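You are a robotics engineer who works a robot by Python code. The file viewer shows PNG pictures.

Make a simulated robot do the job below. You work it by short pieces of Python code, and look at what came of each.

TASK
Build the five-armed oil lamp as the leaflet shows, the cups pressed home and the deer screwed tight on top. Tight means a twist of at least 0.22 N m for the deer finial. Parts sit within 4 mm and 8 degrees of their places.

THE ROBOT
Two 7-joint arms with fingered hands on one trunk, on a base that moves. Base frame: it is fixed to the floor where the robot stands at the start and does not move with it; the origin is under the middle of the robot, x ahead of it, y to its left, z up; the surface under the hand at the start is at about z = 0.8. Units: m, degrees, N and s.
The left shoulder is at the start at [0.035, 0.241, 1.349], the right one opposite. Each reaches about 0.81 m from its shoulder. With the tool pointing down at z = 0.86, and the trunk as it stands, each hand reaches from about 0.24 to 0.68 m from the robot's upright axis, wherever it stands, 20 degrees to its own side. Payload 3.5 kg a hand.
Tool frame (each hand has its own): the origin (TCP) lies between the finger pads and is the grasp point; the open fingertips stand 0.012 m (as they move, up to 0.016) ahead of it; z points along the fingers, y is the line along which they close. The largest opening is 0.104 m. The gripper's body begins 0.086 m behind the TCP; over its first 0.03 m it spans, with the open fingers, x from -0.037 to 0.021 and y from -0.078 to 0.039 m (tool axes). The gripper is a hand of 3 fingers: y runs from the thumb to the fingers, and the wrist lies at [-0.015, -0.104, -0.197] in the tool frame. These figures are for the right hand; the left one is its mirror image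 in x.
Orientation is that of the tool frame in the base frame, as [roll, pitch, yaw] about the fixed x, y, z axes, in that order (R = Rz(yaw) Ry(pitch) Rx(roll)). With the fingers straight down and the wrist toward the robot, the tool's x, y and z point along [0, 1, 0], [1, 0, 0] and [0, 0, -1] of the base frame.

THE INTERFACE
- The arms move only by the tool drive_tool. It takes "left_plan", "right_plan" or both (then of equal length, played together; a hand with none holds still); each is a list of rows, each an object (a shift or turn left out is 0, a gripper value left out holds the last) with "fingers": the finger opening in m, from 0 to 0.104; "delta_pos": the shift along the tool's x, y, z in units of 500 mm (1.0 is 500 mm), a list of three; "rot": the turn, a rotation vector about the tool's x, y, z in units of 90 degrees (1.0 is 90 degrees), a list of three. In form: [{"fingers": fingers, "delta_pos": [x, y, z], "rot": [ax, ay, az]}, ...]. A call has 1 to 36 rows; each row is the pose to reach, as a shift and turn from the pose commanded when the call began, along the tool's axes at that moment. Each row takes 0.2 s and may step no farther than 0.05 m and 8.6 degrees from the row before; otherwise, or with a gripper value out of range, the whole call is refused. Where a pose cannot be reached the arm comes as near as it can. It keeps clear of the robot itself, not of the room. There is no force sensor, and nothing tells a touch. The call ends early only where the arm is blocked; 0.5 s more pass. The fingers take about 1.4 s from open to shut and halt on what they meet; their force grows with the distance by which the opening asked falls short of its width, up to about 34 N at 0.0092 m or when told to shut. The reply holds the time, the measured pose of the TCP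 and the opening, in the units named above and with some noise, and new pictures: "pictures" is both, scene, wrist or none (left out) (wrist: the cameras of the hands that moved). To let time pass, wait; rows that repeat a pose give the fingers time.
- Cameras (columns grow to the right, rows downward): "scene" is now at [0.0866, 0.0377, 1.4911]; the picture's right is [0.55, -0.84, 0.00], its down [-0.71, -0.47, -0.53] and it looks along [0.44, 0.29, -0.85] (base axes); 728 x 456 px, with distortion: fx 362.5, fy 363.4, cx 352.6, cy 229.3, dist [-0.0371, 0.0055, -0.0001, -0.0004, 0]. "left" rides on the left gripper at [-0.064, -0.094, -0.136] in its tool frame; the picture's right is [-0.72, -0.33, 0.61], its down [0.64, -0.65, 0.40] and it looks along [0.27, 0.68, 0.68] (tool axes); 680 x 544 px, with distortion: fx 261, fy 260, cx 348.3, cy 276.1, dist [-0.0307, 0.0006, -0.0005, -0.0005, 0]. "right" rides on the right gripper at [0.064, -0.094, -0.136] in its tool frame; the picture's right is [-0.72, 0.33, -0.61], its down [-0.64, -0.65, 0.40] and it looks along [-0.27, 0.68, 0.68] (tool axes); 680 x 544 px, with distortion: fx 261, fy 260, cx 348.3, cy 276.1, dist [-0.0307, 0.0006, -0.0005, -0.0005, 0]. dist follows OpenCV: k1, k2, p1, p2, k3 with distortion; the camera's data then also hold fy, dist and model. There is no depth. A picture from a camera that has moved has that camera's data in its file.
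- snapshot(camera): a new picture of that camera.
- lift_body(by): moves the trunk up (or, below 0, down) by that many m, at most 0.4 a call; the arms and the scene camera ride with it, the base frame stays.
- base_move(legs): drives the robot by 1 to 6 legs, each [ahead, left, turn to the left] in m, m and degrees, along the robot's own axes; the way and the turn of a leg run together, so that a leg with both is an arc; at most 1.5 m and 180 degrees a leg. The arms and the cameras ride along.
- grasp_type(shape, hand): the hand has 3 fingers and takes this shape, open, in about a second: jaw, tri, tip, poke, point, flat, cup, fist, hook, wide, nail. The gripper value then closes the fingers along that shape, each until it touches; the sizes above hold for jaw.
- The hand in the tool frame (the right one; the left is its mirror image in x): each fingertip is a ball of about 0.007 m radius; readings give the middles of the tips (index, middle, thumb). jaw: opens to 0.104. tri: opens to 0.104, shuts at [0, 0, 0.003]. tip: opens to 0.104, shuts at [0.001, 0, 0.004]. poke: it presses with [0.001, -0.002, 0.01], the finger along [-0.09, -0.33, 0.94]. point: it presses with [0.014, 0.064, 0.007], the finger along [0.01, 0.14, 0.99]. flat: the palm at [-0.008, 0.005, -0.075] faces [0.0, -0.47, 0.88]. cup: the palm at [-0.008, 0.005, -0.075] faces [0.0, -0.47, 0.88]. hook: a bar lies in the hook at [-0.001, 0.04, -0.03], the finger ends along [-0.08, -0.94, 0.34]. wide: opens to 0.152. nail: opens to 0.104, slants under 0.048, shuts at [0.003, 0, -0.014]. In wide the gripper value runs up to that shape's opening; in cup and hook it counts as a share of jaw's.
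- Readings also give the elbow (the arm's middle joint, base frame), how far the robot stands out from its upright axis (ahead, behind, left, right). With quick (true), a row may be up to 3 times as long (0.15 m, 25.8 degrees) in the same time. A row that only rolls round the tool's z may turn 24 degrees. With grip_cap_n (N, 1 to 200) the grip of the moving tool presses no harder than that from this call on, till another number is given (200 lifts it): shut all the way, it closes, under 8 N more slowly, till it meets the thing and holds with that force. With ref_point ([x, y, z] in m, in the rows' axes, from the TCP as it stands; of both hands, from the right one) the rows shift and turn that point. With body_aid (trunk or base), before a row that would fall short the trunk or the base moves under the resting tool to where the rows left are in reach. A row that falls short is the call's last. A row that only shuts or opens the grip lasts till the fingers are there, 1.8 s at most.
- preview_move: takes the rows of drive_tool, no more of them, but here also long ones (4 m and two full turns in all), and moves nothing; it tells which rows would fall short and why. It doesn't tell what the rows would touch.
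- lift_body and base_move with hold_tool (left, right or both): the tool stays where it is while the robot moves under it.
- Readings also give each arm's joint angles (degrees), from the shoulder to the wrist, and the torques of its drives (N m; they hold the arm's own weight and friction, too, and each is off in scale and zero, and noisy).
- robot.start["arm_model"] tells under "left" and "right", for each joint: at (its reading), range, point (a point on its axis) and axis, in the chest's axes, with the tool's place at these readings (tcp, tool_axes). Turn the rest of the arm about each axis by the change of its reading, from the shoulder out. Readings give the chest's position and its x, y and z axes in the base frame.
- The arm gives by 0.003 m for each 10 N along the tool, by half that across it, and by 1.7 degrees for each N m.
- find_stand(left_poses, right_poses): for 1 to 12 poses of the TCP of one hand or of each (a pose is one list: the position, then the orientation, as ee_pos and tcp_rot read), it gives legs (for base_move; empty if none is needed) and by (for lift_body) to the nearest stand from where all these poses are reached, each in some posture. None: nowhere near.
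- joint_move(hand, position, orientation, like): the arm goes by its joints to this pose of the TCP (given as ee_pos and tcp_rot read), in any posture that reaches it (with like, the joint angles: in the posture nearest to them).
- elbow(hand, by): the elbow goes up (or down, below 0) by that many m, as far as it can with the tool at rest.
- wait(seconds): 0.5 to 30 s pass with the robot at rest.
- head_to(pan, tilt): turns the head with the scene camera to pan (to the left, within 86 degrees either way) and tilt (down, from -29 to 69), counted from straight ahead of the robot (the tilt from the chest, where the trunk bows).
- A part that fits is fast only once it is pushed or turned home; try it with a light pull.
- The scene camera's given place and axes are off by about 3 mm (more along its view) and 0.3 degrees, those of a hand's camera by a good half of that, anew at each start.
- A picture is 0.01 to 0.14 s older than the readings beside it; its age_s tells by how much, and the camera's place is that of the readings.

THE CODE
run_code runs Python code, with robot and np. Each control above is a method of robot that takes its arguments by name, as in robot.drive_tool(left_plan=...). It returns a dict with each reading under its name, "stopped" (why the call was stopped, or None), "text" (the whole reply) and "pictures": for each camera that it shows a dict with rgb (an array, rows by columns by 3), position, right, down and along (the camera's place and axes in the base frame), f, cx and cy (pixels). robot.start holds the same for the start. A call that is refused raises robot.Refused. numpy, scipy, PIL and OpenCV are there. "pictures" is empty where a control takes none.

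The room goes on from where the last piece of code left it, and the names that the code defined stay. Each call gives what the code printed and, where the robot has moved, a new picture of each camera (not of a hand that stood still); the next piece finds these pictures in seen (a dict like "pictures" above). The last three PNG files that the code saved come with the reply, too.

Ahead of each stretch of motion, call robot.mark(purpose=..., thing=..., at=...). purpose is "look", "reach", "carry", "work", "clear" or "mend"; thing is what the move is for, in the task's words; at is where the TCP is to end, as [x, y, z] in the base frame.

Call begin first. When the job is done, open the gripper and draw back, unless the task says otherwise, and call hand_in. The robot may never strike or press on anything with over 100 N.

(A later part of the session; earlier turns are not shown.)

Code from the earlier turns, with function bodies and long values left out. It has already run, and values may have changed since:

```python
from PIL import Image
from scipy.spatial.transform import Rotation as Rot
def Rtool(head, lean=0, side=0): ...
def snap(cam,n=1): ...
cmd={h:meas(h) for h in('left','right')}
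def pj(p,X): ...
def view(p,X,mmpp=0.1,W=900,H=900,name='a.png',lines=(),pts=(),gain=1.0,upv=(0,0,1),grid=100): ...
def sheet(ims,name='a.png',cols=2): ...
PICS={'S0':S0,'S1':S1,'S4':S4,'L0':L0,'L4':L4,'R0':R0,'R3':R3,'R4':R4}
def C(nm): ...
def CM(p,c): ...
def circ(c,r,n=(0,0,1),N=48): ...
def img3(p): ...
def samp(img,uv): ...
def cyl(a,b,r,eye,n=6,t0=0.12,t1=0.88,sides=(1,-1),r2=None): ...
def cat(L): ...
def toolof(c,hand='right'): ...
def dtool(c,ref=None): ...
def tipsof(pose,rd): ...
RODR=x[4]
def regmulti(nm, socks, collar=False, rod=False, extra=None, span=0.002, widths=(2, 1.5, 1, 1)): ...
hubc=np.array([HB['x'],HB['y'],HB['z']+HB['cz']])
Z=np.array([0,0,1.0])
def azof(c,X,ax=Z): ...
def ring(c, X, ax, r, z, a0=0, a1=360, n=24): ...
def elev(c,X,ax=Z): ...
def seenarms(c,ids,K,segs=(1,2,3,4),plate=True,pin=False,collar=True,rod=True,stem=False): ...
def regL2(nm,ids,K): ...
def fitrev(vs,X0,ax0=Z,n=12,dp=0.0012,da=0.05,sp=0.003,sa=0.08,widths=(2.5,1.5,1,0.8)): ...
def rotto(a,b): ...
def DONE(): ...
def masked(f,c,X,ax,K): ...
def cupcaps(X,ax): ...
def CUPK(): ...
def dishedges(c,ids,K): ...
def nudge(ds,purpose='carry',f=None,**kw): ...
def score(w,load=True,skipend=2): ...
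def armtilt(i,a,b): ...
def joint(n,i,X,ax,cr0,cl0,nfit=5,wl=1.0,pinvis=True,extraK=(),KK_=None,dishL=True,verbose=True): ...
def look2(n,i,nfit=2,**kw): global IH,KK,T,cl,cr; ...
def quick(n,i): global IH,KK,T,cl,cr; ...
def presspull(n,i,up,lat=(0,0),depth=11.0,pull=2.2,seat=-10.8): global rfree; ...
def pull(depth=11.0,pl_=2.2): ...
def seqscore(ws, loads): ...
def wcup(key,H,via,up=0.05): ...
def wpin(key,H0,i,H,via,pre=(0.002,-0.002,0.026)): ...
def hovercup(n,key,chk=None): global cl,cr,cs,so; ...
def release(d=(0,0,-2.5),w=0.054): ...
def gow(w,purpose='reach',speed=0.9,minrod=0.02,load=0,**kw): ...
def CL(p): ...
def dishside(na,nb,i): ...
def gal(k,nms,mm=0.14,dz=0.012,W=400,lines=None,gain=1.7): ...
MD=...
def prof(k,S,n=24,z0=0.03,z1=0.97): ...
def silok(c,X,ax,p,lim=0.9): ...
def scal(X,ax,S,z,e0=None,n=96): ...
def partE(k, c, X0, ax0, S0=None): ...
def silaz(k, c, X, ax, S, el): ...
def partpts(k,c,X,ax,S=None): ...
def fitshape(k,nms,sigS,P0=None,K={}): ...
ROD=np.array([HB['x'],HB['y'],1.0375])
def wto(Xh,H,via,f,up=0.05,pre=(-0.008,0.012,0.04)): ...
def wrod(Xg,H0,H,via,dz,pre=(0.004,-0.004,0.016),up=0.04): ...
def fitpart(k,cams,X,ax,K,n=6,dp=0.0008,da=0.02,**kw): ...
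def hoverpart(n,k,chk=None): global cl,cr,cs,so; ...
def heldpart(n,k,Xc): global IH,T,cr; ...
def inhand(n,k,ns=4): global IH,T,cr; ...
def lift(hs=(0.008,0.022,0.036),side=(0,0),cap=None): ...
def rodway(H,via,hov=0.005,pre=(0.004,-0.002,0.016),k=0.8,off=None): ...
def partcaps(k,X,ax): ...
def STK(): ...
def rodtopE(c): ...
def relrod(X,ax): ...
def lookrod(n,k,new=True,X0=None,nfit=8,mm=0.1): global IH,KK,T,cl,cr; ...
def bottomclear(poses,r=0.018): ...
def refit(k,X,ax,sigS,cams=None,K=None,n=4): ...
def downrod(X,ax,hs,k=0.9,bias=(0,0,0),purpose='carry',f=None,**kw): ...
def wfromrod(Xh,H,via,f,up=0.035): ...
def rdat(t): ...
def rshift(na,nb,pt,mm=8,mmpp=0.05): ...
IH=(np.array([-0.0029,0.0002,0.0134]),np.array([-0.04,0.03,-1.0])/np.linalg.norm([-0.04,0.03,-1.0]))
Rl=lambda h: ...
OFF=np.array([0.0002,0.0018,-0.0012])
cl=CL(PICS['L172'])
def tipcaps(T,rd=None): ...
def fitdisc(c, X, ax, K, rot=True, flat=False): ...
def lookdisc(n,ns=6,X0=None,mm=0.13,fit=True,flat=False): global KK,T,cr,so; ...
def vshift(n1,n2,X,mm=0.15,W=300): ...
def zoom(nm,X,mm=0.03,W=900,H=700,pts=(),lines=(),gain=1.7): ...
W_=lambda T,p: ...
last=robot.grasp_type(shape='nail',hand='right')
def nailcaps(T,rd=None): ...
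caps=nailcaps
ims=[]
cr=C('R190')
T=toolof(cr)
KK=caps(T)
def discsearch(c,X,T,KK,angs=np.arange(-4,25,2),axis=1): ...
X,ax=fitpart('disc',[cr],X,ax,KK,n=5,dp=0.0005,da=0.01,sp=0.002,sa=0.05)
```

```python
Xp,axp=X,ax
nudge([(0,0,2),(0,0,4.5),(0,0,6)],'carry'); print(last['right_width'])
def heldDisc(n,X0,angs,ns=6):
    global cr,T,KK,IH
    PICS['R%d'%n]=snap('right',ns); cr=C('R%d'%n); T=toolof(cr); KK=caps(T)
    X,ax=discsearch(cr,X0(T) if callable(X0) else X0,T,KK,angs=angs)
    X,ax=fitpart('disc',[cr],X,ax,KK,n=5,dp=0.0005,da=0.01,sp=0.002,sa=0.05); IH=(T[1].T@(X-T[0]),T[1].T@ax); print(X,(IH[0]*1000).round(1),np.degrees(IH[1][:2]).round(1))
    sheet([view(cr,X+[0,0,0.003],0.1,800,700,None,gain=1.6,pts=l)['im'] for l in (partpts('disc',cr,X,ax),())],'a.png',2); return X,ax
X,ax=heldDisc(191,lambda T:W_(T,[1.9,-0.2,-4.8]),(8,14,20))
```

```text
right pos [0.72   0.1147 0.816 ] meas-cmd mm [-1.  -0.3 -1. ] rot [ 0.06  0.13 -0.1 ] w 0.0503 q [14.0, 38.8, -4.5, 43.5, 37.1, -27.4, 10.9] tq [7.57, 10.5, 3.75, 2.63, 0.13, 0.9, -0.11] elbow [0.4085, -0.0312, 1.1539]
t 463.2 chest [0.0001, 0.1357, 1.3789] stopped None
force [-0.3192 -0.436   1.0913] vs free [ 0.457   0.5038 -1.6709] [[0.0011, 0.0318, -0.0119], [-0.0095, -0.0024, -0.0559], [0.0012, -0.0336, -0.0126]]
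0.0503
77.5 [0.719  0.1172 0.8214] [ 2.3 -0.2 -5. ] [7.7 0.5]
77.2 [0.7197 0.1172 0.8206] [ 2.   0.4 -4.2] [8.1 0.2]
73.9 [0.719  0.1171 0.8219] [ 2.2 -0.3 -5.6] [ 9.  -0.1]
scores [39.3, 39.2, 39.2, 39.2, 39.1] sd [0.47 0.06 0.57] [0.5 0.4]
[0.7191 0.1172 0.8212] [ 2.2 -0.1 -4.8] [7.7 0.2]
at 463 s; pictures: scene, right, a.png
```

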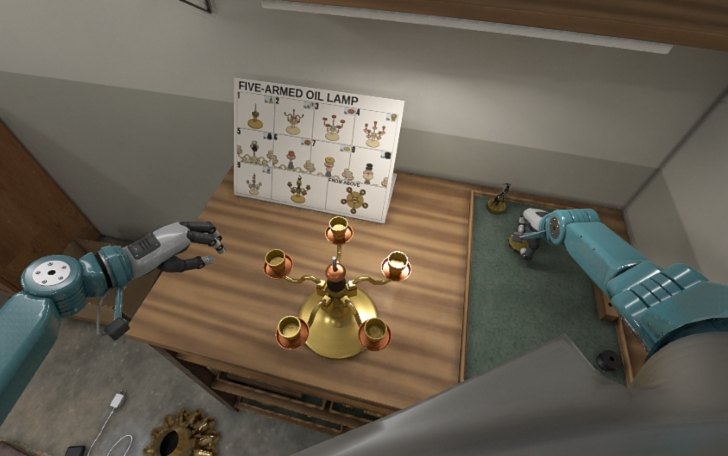

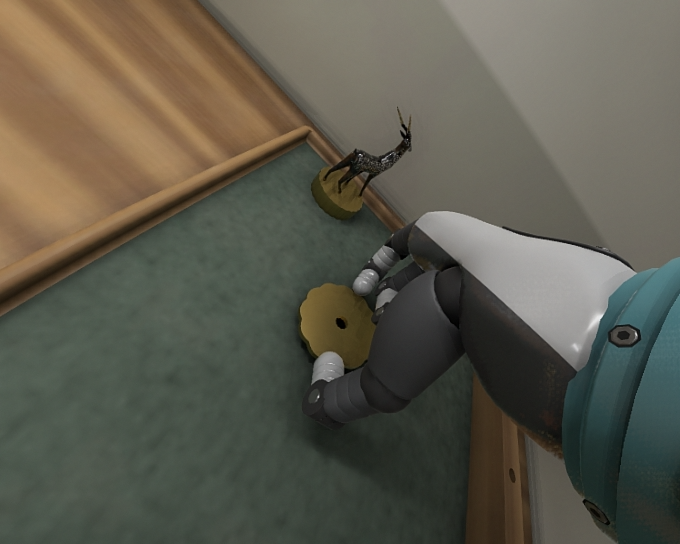

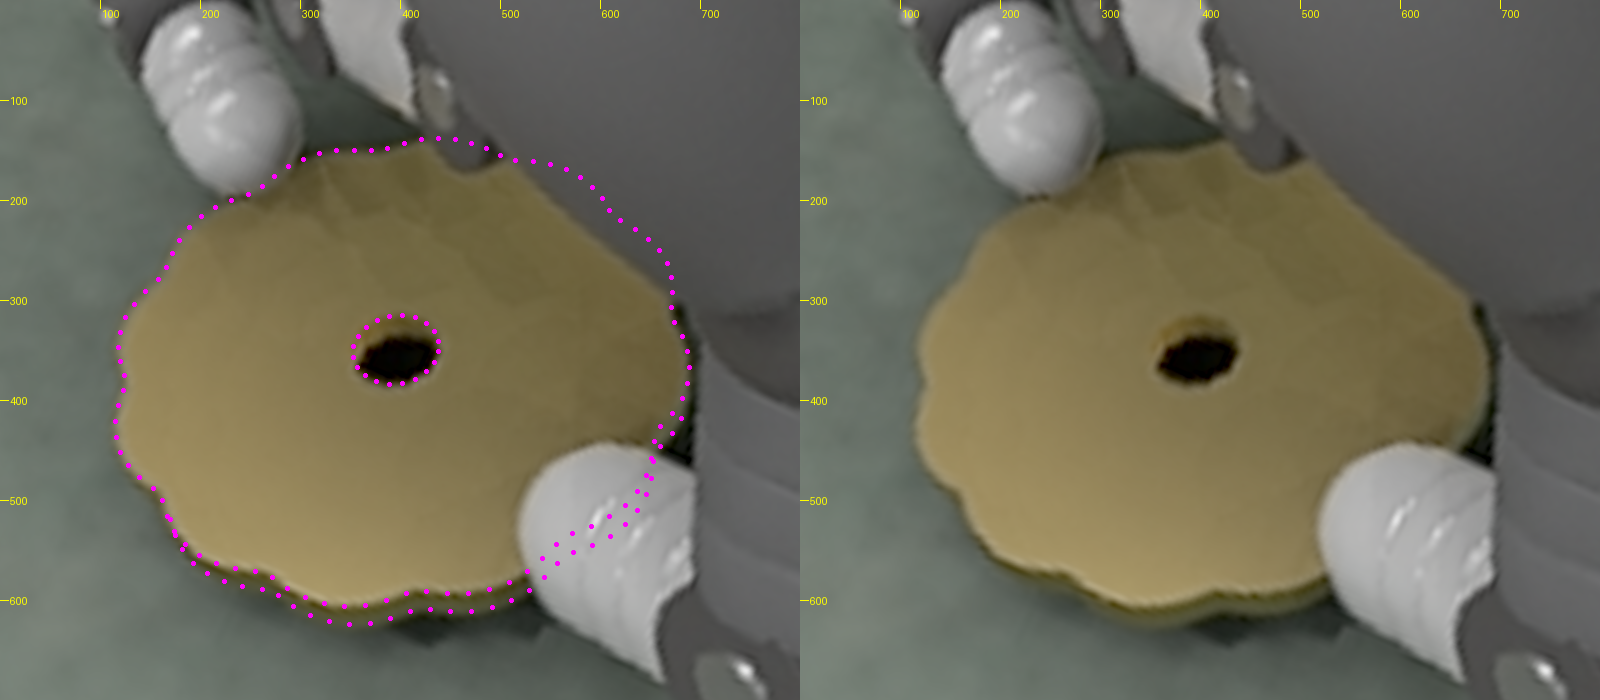

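```python
print(OFF, IH)
def Rlev(H):
    Rp=Rtool(H); return rotto(Rp@IH[1],Z)@Rp
def discway(H,via,hov=0.005):
    Rp=Rlev(H); Xp=ROD+[0,0,hov]-Rp@IH[0]-OFF
    return [(np.array(a),Rlev(b)) for a,b in via]+[(Xp+[0.004,-0.002,0.014],Rp),(Xp,Rp)]
for H in (50,58,68,76):
    w=discway(H,[((0.70,0.12,0.845),23),((0.58,0.15,0.89),30),((0.495,0.25,1.0),42),((0.40,0.35,1.056),H-4)])
    w2=w+[(w[-1][0]+[0,0,-0.04],w[-1][1])]
    print(H,score(w),score(w2)['marg'],score(w2)['end'])
```

```text
[ 0.0002  0.0018 -0.0012] (array([ 0.0022, -0.0001, -0.0048]), array([ 0.1338,  0.0034, -0.991 ]))
50 {'n': 16, 'marg': np.float64(15.2), 'q2': 42, 'v': np.float64(-0.245), 'rod': np.float64(-0.022), 'cups': np.float64(0.013), 'end': array([ 14.,  19., -33., 127.,   3., -93.,  46.])} 15.2 [ 10.  20. -34. 122.   1. -85.  47.]
58 {'n': 16, 'marg': np.float64(15.8), 'q2': 42, 'v': np.float64(-0.245), 'rod': np.float64(-0.022), 'cups': np.float64(0.013), 'end': array([ 14.,  22., -32., 127.,  11., -89.,  40.])} 15.8 [ 10.  23. -33. 122.   8. -81.  40.]
68 {'n': 16, 'marg': np.float64(17.4), 'q2': 42, 'v': np.float64(-0.245), 'rod': np.float64(-0.022), 'cups': np.float64(0.013), 'end': array([ 16.,  26., -31., 125.,  20., -84.,  33.])} 17.4 [ 12.  26. -32. 120.  17. -76.  31.]
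76 {'n': 16, 'marg': np.float64(19.3), 'q2': 42, 'v': np.float64(-0.245), 'rod': np.float64(-0.022), 'cups': np.float64(0.012), 'end': array([ 17.,  29., -31., 124.,  28., -81.,  26.])} 19.3 [ 14.  28. -32. 119.  25. -73.  24.]
at 463 s; pictures: none, as the robot has not moved
```

```python
X0,R0=cmd['right']
w=[(X0+[-0.006,0.001,0.018],Rlev(22.5)),(np.array([0.64,0.135,0.858]),Rlev(27)),(np.array([0.575,0.155,0.885]),Rlev(31))]
gow(w,'carry',speed=0.55); print(last['right_fingertips'])
X,ax=heldDisc(192,lambda T:T[0]+T[1]@IH[0],(0,))
```

```text
9 rows; every row is in reach
right fingertips at the last pose, as now bent (base frame): [[0.602, 0.17, 0.896], [0.58, 0.138, 0.938], [0.546, 0.136, 0.897]]
rod 0.253
right pos [0.574  0.1543 0.884 ] meas-cmd mm [-1.  -0.7 -1. ] rot [-0.02 -0.13 -0.13] w 0.0506 q [-18.8, 38.1, 7.0, 97.5, 26.9, -43.0, 31.5] tq [2.69, 8.39, 5.4, 3.62, 0.09, 0.84, -0.07] elbow [0.3295, -0.1423, 1.1498]
t 465.4 chest [0.0002, 0.1358, 1.3792] stopped None
[[0.0011, 0.0318, -0.0119], [-0.0088, -0.0035, -0.0578], [0.0016, -0.0321, -0.0132]]
61.0 [0.5734 0.1573 0.8879] [ 2.   0.5 -3.7] [11.3 -0.5]
scores [32.2, 32.0, 31.8, 31.7, 30.0] sd [0.5  0.15 0.66] [0.6 0.6]
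[0.5755 0.1575 0.8853] [ 0.8  2.4 -1.2] [8.3 0.9]
at 465 s; pictures: scene, right, a.png
```

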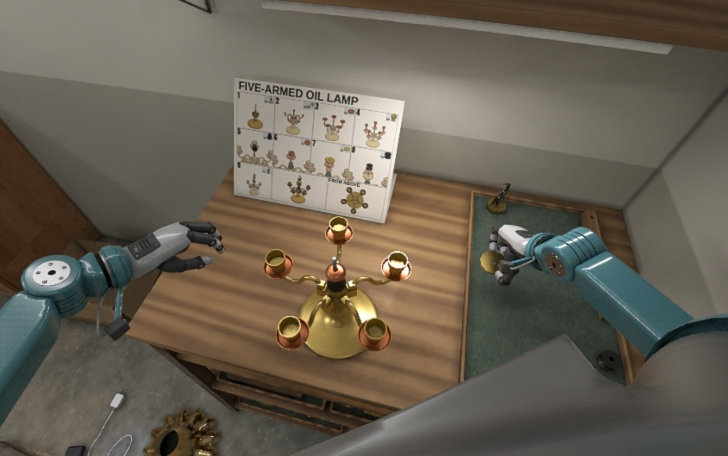

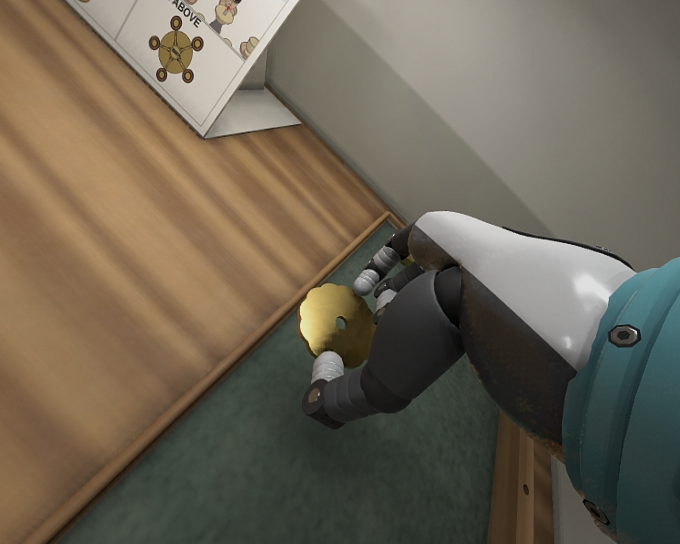

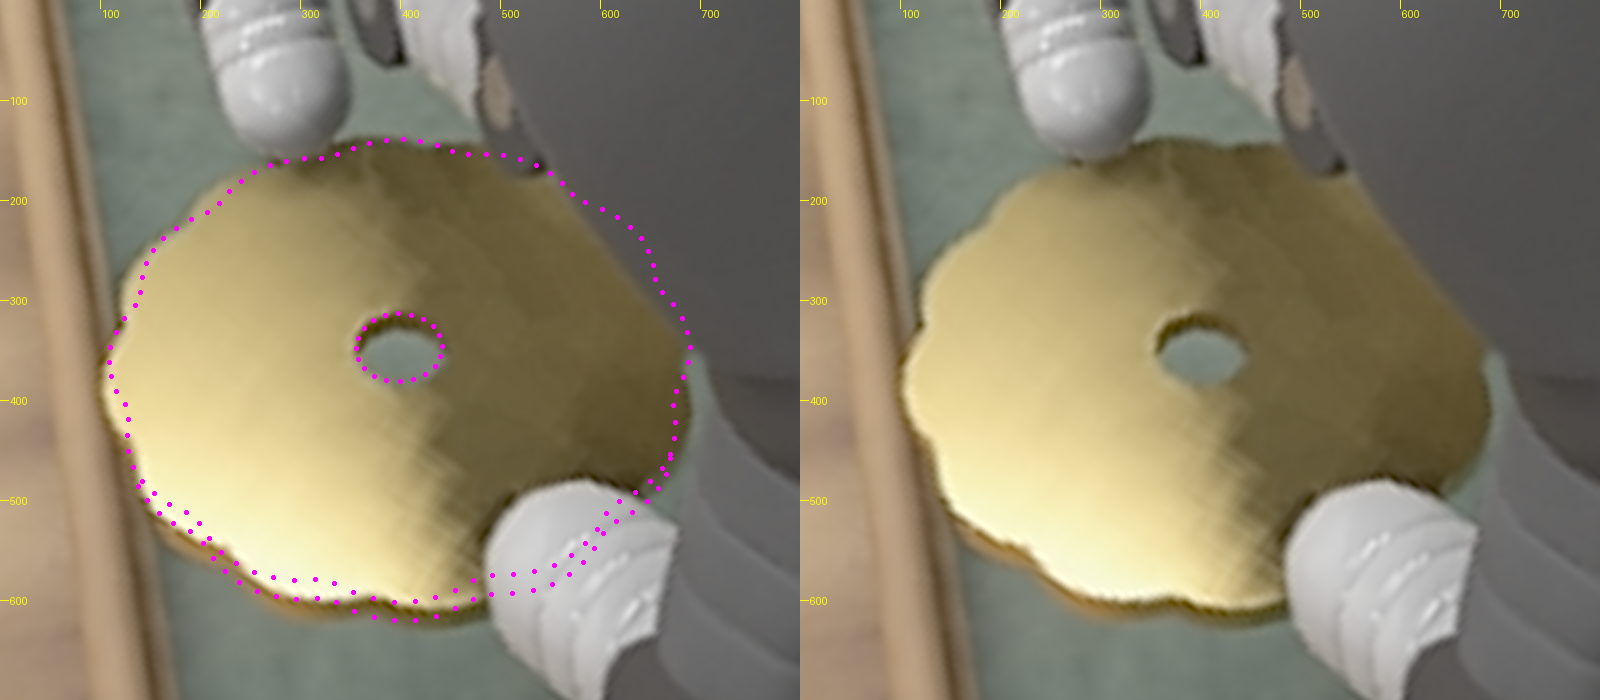

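```python
MD['disc'][4]=np.radians(31)
X=W_(T,[2.2,-0.1,-4.8]); ax=T[1]@np.array([0.134,0.003,-0.991])
X,ax=discsearch(cr,X,T,KK,angs=(0,3))
X,ax=fitpart('disc',[cr],X,ax,KK,n=5,dp=0.0005,da=0.01,sp=0.002,sa=0.05); IH=(T[1].T@(X-T[0]),T[1].T@ax); print(X,(IH[0]*1000).round(1),np.degrees(IH[1][:2]).round(1))
ims=[Image.fromarray((255*(PICS[n]['rgb'][262:392,280:410]/255)**(1/1.6)).astype(np.uint8)).resize((650,650),Image.BICUBIC) for n in ('R191','R192')]
ims.append(view(cr,X+[0,0,0.003],0.11,650,650,None,gain=1.6,pts=partpts('disc',cr,X,ax))['im'])
sheet(ims,'a.png',3)
```

```text
115.0 [0.5729 0.1572 0.8886] [ 2.3 -0.  -4.4] [8.  0.1]
113.3 [0.5724 0.1571 0.8893] [ 2.5 -0.5 -5. ] [7.9 0.6]
scores [41.1, 41.1, 41.1, 41.0, 41.0] sd [0.41 0.13 0.56] [0.4 0.5]
[0.5735 0.1574 0.8879] [ 2.   0.6 -3.6] [ 7.9 -0.4]
at 465 s; pictures: a.png
```

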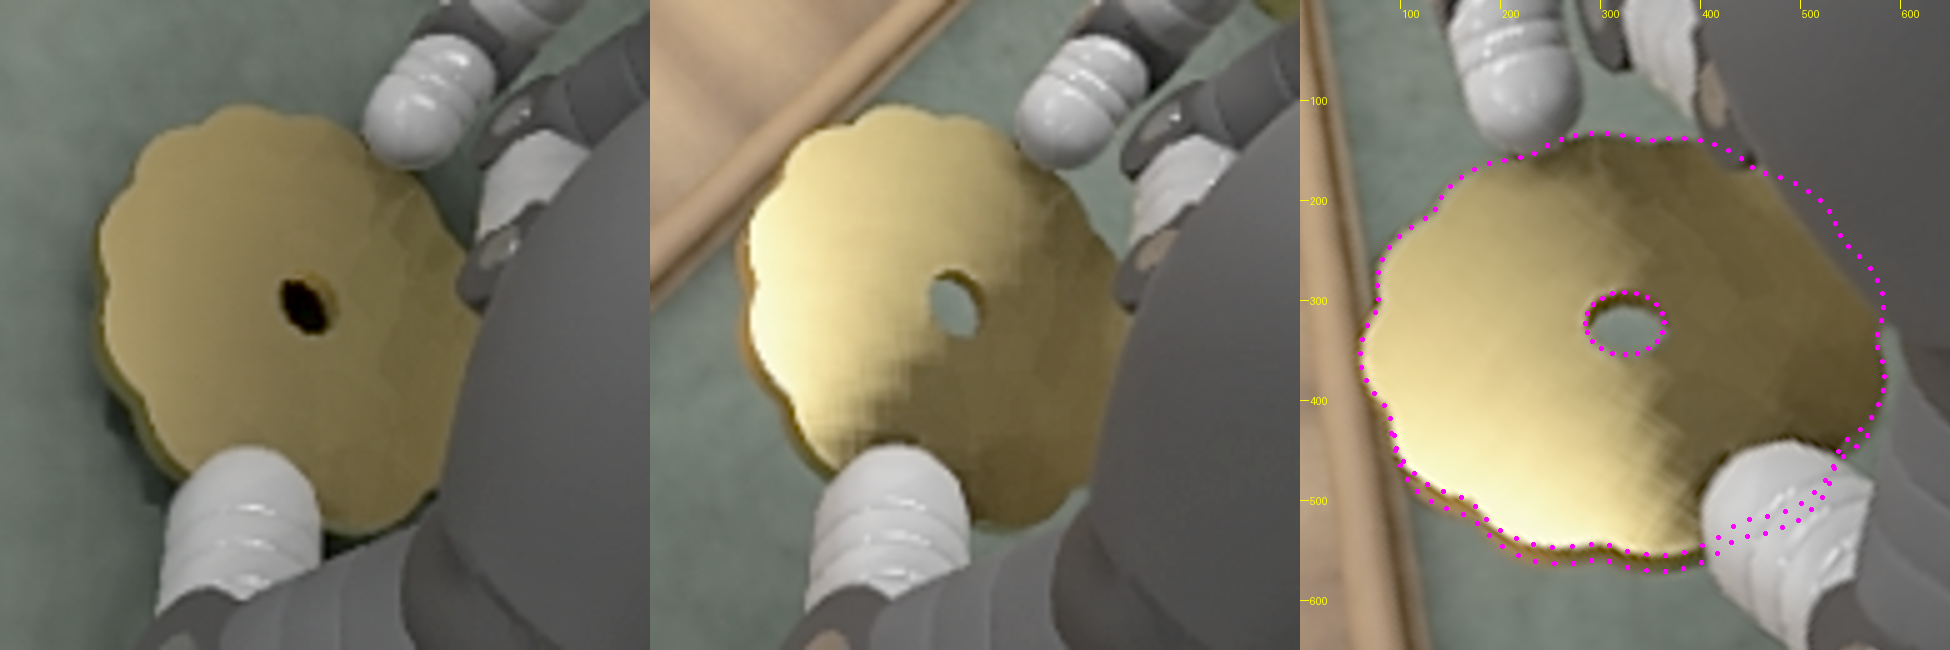

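```python
IH=(np.array([0.0022,0.0,-0.0041]),np.array([0.137,0.0,-0.9906]))
w=discway(68,[((0.535,0.20,0.965),37),((0.485,0.265,1.025),46),((0.39,0.355,1.056),63)],hov=0.006)
print(score(w))
gow(w,'carry',speed=0.6,minrod=-1); print(last['right_fingertips'])
MD['disc'][4]=np.radians(68%30)
X,ax=lookrod(193,'disc',mm=0.12)
```

```text
{'n': 12, 'marg': np.float64(17.1), 'q2': 43, 'v': np.float64(-0.249), 'rod': np.float64(-0.022), 'cups': np.float64(0.022), 'end': array([ 16.,  27., -31., 125.,  21., -84.,  33.])}
16 rows; every row is in reach
right fingertips at the last pose, as now bent (base frame): [[0.337, 0.412, 1.051], [0.339, 0.373, 1.095], [0.313, 0.353, 1.052]]
rod -0.002
right pos [0.3229 0.382  1.0389] meas-cmd mm [-2.2 -1.2 -1.4] rot [-0.08  0.06 -0.09] w 0.0506 q [15.5, 25.9, -30.9, 125.4, 20.4, -84.5, 32.7] tq [7.75, 1.41, 3.76, 3.76, -0.04, 0.85, -0.11] elbow [0.3565, 0.0158, 1.1147]
t 469.0 chest [0.0001, 0.1357, 1.3792] stopped None
[[0.0011, 0.0318, -0.0119], [-0.0088, -0.0035, -0.0578], [0.0016, -0.0321, -0.0132]]
edge rms px 0.37 used ['154/214'] max prior dev 1.6
R193 [-0.2 -0.5 -0.3] [-0.02 -0.2   0.04]
edge rms px 0.29 used ['139/161'] max prior dev 0.7
L193 [-0.1 -0.5 -0.1] [-0.03 -0.05  0.01]
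by hand: bottom - rod top mm [-1.58 -1.91  7.05] tilt [0.2 0.1]
scores [36.7, 36.7, 32.0, 32.0, 32.0, 28.1, 26.6, 26.4] sd [0.06 0.08 0.05] [0.1 0.2]
bottom - rod top mm [-0.93 -0.77  4.79] tilt [ 1.2 -1.1]
seen-cmd (array([-1.4, -0.1, -0.2]), array([-0.13,  0.23,  0.17])) in hand [ 1.7  1.3 -1.9] [ 6.5 -0.8]
at 469 s; pictures: scene, right, a.png
```

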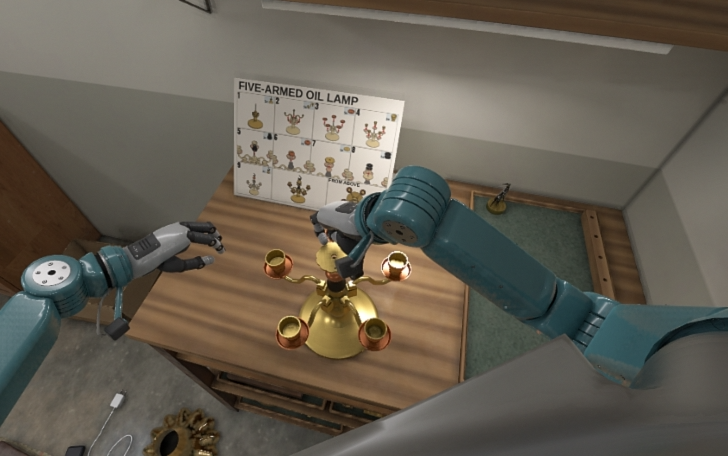

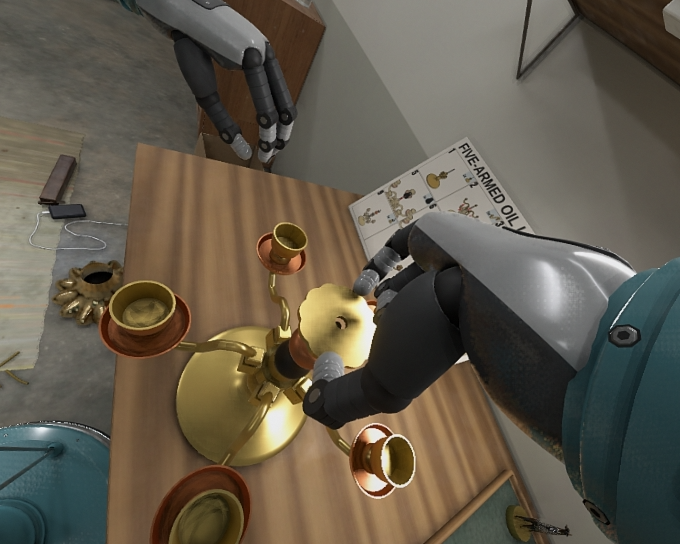

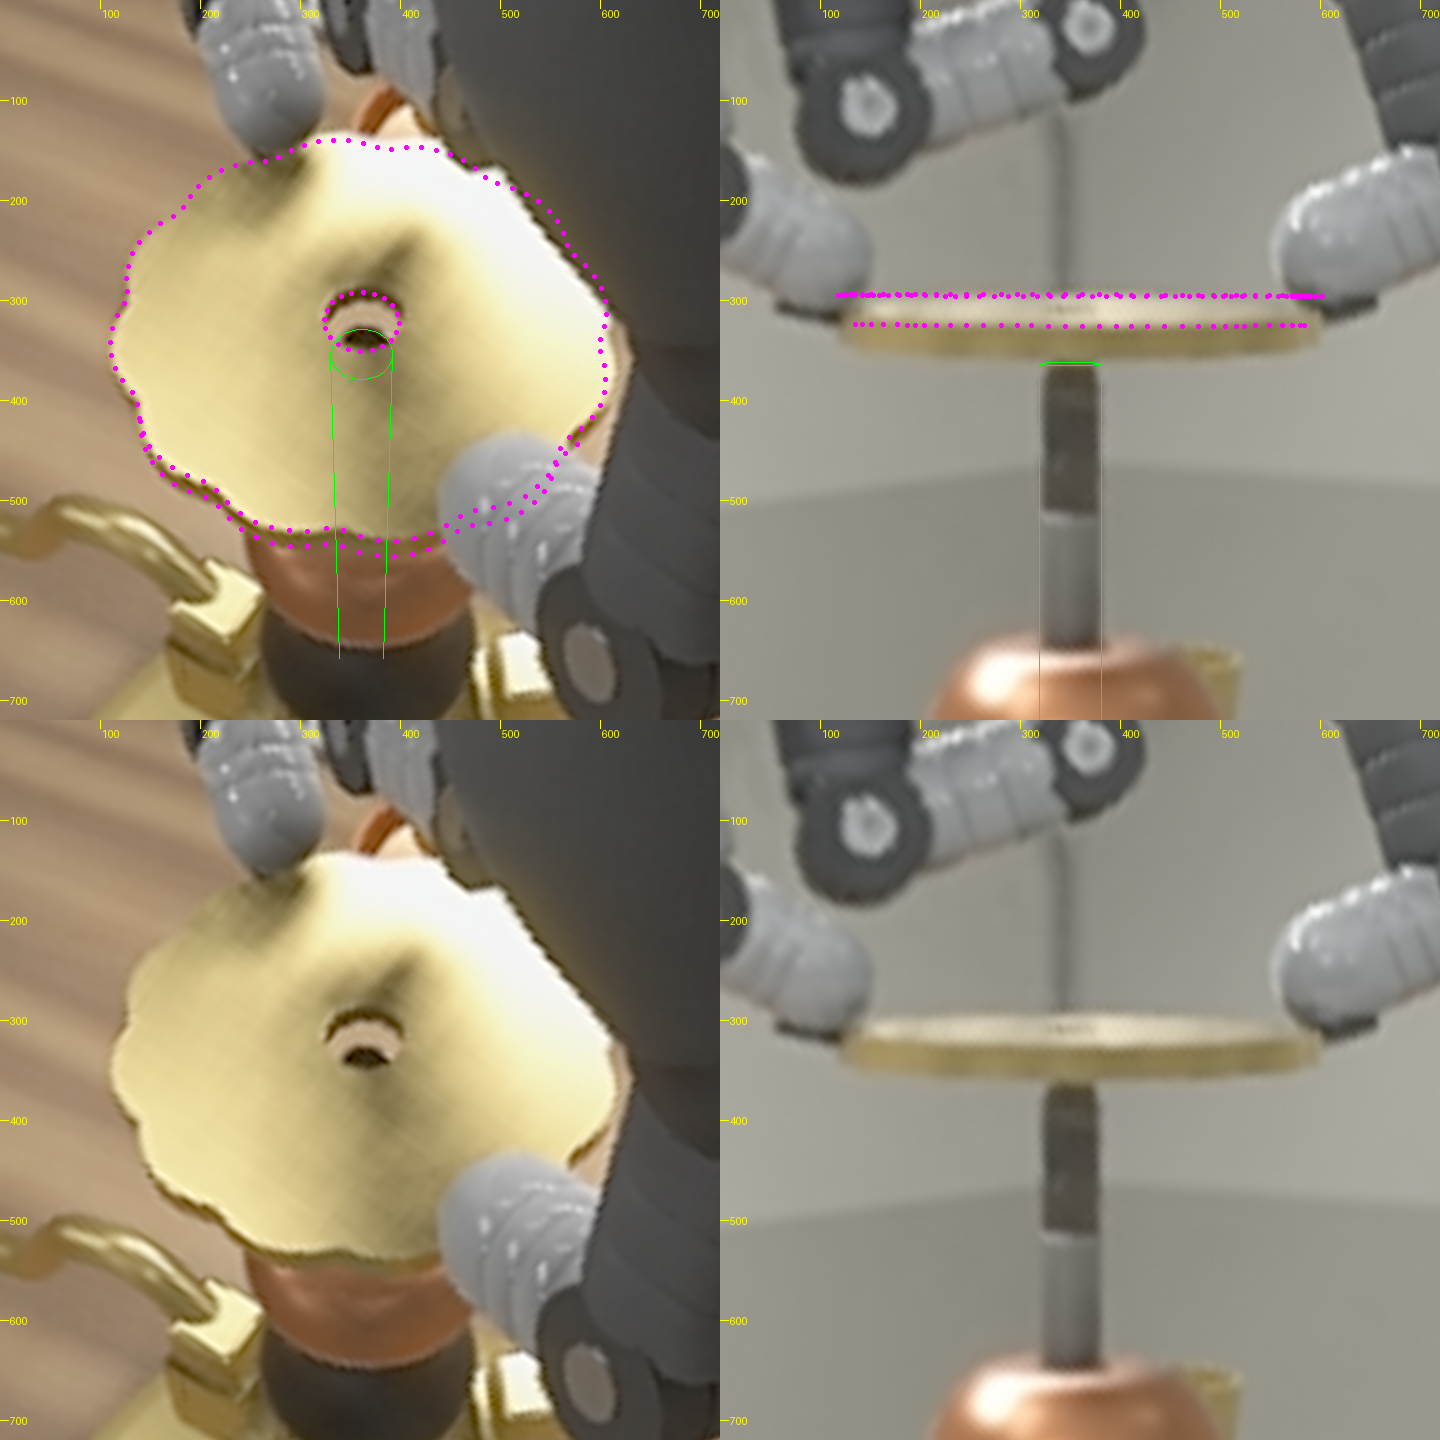

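```python
X0_=ROD+np.array([-1.15,-0.55,2.6])/1000; ax0_=np.array([-0.02,0.015,1.0]); ax0_/=np.linalg.norm(ax0_)
def discE(c,X0,ax0):
    el=elev(c,X0,ax0); S=MD['disc']; m=((scal(X0,ax0,S,0)[0]-X0)@azof(c,X0,ax0))>0.008
    def f(c,X,ax):
        L=[scal(X,ax,S,S[0])]; P_,T_=scal(X,ax,S,0); L.append((P_[m],T_[m]))
        if el>15: L.append(ring(c,X,ax,S[1],S[0],n=24))
        return cat(L)
    return f
def fit2(X,ax,n=4): 
    return fitrev([(c,masked(discE(c,X,ax),c,X,ax,KK)) for c in (cr,cl)],X,ax,n=n,dp=0.0003,da=0.01)
def show2(X,ax,mm=0.09):
    at=X; rl=lambda c:[(circ(ROD,RODR,Z),(0,255,0))]+[(np.array(a),(0,255,0)) for a in np.split(cyl(hubc,ROD,RODR,c['position'],2,0,1)[0],2)]
    sheet([view(c,at,mm,800,600,None,gain=1.3,lines=rl(c),pts=list(discE(c,X,ax)(c,X,ax)[0]))['im'] for c in (cr,cl)]+[view(c,at,0.04,800,600,None,gain=1.3,lines=rl(c),pts=list(discE(c,X,ax)(c,X,ax)[0]))['im'] for c in (cr,cl)],'a.png',2)
X,ax=fit2(X0_,ax0_); relrod(X,ax); show2(X,ax)
IH=(T[1].T@(X-T[0]),T[1].T@ax); print((IH[0]*1000).round(1),np.degrees(IH[1][:2]).round(1))
```

```text
scores [35.6, 35.6, 35.6, 35.3] sd [0.06 0.08 0.05] [0.1 0.1]
bottom - rod top mm [0.06 0.26 3.12] tilt [-1.9  0.8]
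[ 0.9  2.6 -0.3] [10.1 -0.2]
at 469 s; pictures: a.png
```

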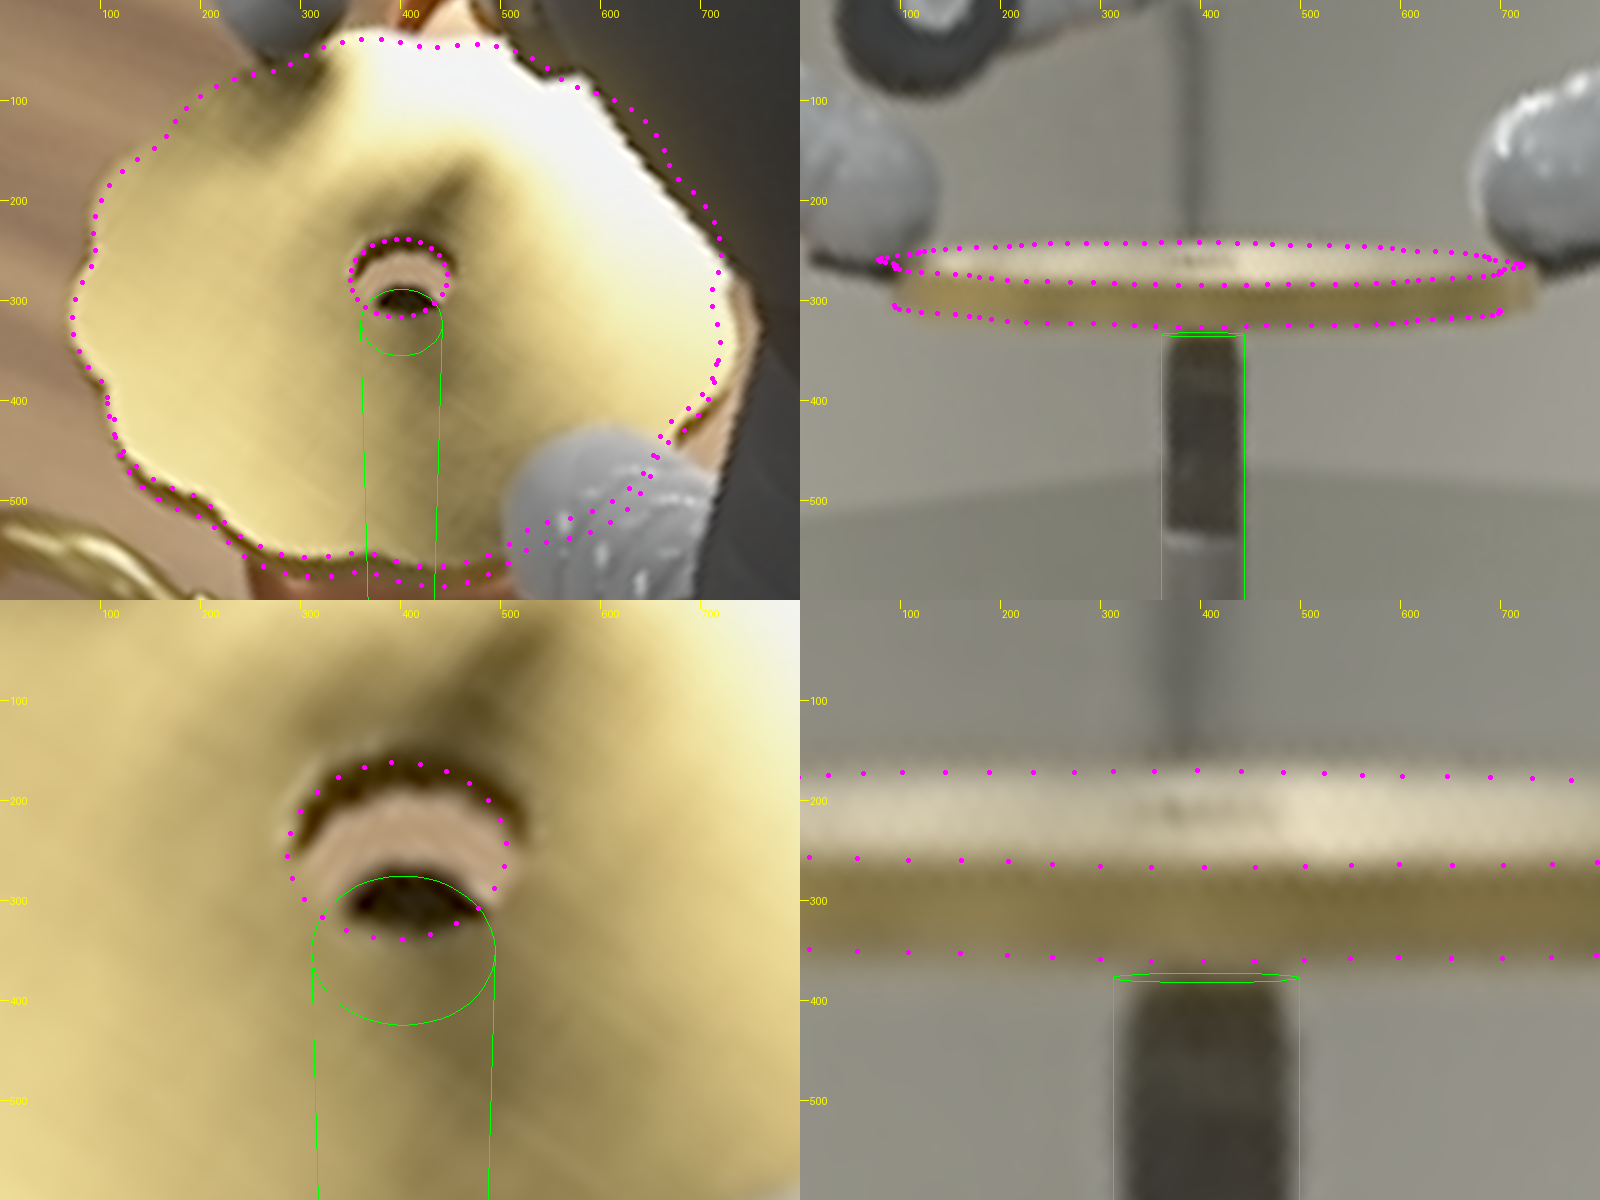

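```python
rfree=last
nudge([(0.55,0.4,-0.8),(0.7,0.5,-1.9)],'carry')
def lookd(n,X,ax):
    global cr,cl,T,KK
    PICS['R%d'%n]=snap('right',6); PICS['L%d'%n]=snap('left',8); PICS['S%d'%n]=snap('scene',4)
    cr=CM(PICS['R%d'%n],'R'); T=toolof(cr); K1=caps(T)+partcaps('disc',X,ax)+CUPK()+STK(); K2=K1+DONE()
    e1=seenarms(cr,range(5),K2,collar=False); e2=dishedges(cr,range(5),K1)
    cr=regmulti('R%d'%n,(),extra=lambda c:list(e1(c))+list(e2(c)),span=0.0025); T=toolof(cr); KK=caps(T)
    cl=regL2('L%d'%n,(0,1,3,4),KK+partcaps('disc',X,ax)+DONE()+CUPK()+STK()); print('seen-cmd',dtool(cr)); show2(X,ax)
X=ROD+[0,0,0.0012]; lookd(194,X,ax)
```

```text
right pos [0.3241 0.3822 1.0378] meas-cmd mm [-1.7 -1.5 -0.6] rot [-0.08  0.06 -0.09] w 0.0506 q [15.4, 26.1, -30.8, 125.1, 20.5, -83.9, 32.5] tq [6.87, 1.56, 3.94, 3.81, -0.15, 0.94, -0.08] elbow [0.3574, 0.0176, 1.1162]
t 469.8 chest [0.0, 0.1358, 1.3792] stopped None
force [-0.3411 -0.7354  0.3915] vs free [-0.3411 -0.7354  0.3915] [[0.0011, 0.0318, -0.0119], [-0.0088, -0.0035, -0.0578], [0.0016, -0.0321, -0.0132]]
edge rms px 0.35 used ['145/211'] max prior dev 1.5
R194 [ 0.5 -1.  -0.7] [-0.02 -0.18  0.06]
edge rms px 0.29 used ['140/161'] max prior dev 0.7
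L194 [-0.1 -0.5 -0.1] [-0.02 -0.04  0.01]
seen-cmd (array([-0.9, -0.3, -0.2]), array([-0.15,  0.2 ,  0.16]))
at 470 s; pictures: scene, a.png
```

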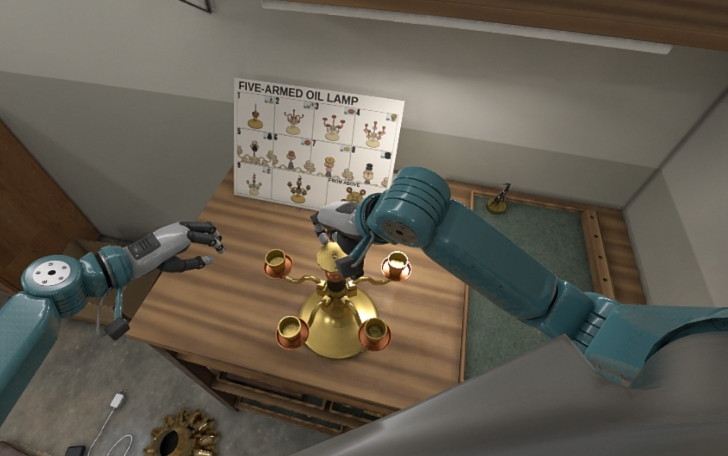

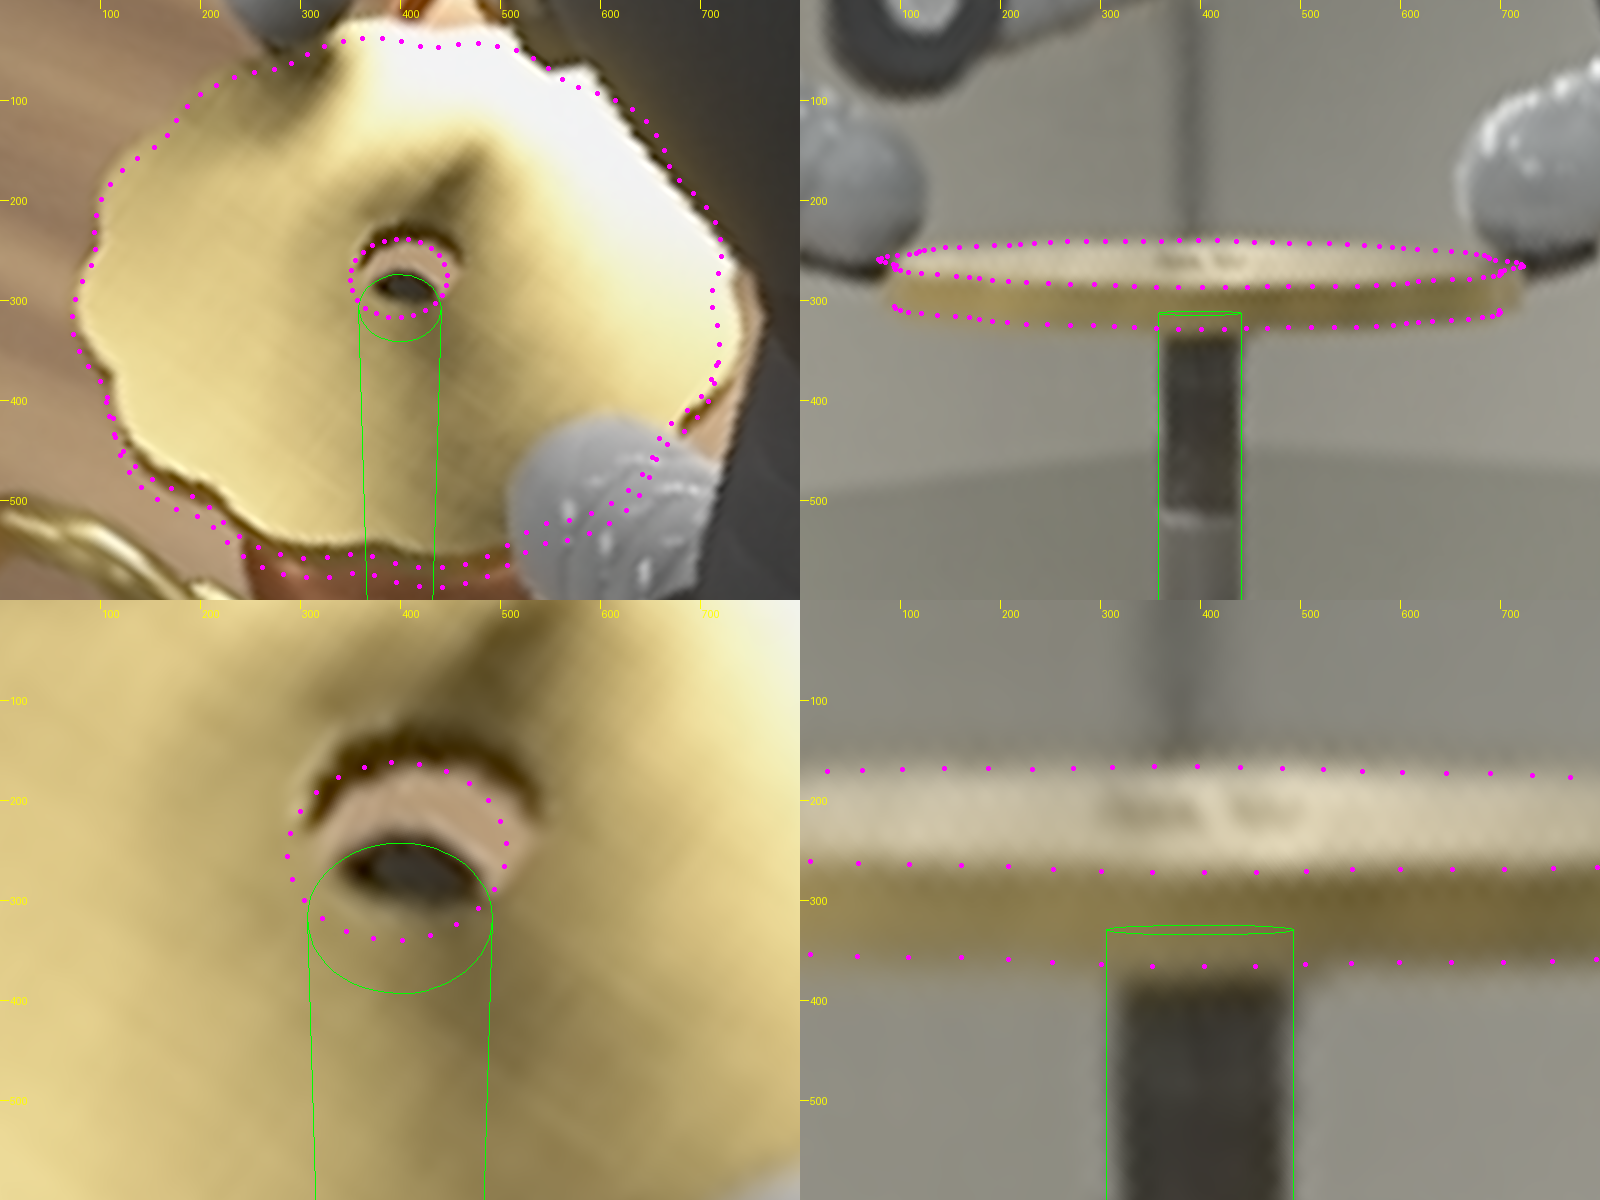

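```python
nudge([(-0.15,0.1,-1.5),(-0.25,0.15,-4),(-0.3,0.15,-7)],'carry')
X=ROD+[0,0,0.0012-0.007]; lookd(195,X,ax)
```

```text
right pos [0.325  0.3826 1.0304] meas-cmd mm [-0.5 -1.3 -1. ] rot [-0.08  0.06  0.01] w 0.0506 q [14.7, 26.1, -31.0, 124.2, 20.0, -82.6, 32.3] tq [6.8, 2.48, 4.08, 3.76, -0.19, 0.96, -0.1] elbow [0.3557, 0.0147, 1.1132]
t 470.8 chest [0.0001, 0.1357, 1.3792] stopped None
force [-0.2658 -0.0394  0.005 ] vs free [-0.6091 -0.7738  0.4039] [[0.0011, 0.0318, -0.0119], [-0.0088, -0.0035, -0.0578], [0.0016, -0.0321, -0.0132]]
edge rms px 0.29 used ['140/213'] max prior dev 1.1
R195 [ 1.4 -1.6 -0.4] [-0.06 -0.12 -0.02]
edge rms px 0.28 used ['139/161'] max prior dev 0.8
L195 [-0.  -0.5  0. ] [-0.02 -0.04  0.02]
seen-cmd (array([-0.6, -0.1, -0.2]), array([-0.18,  0.17,  0.21]))
at 471 s; pictures: scene, right, a.png
```

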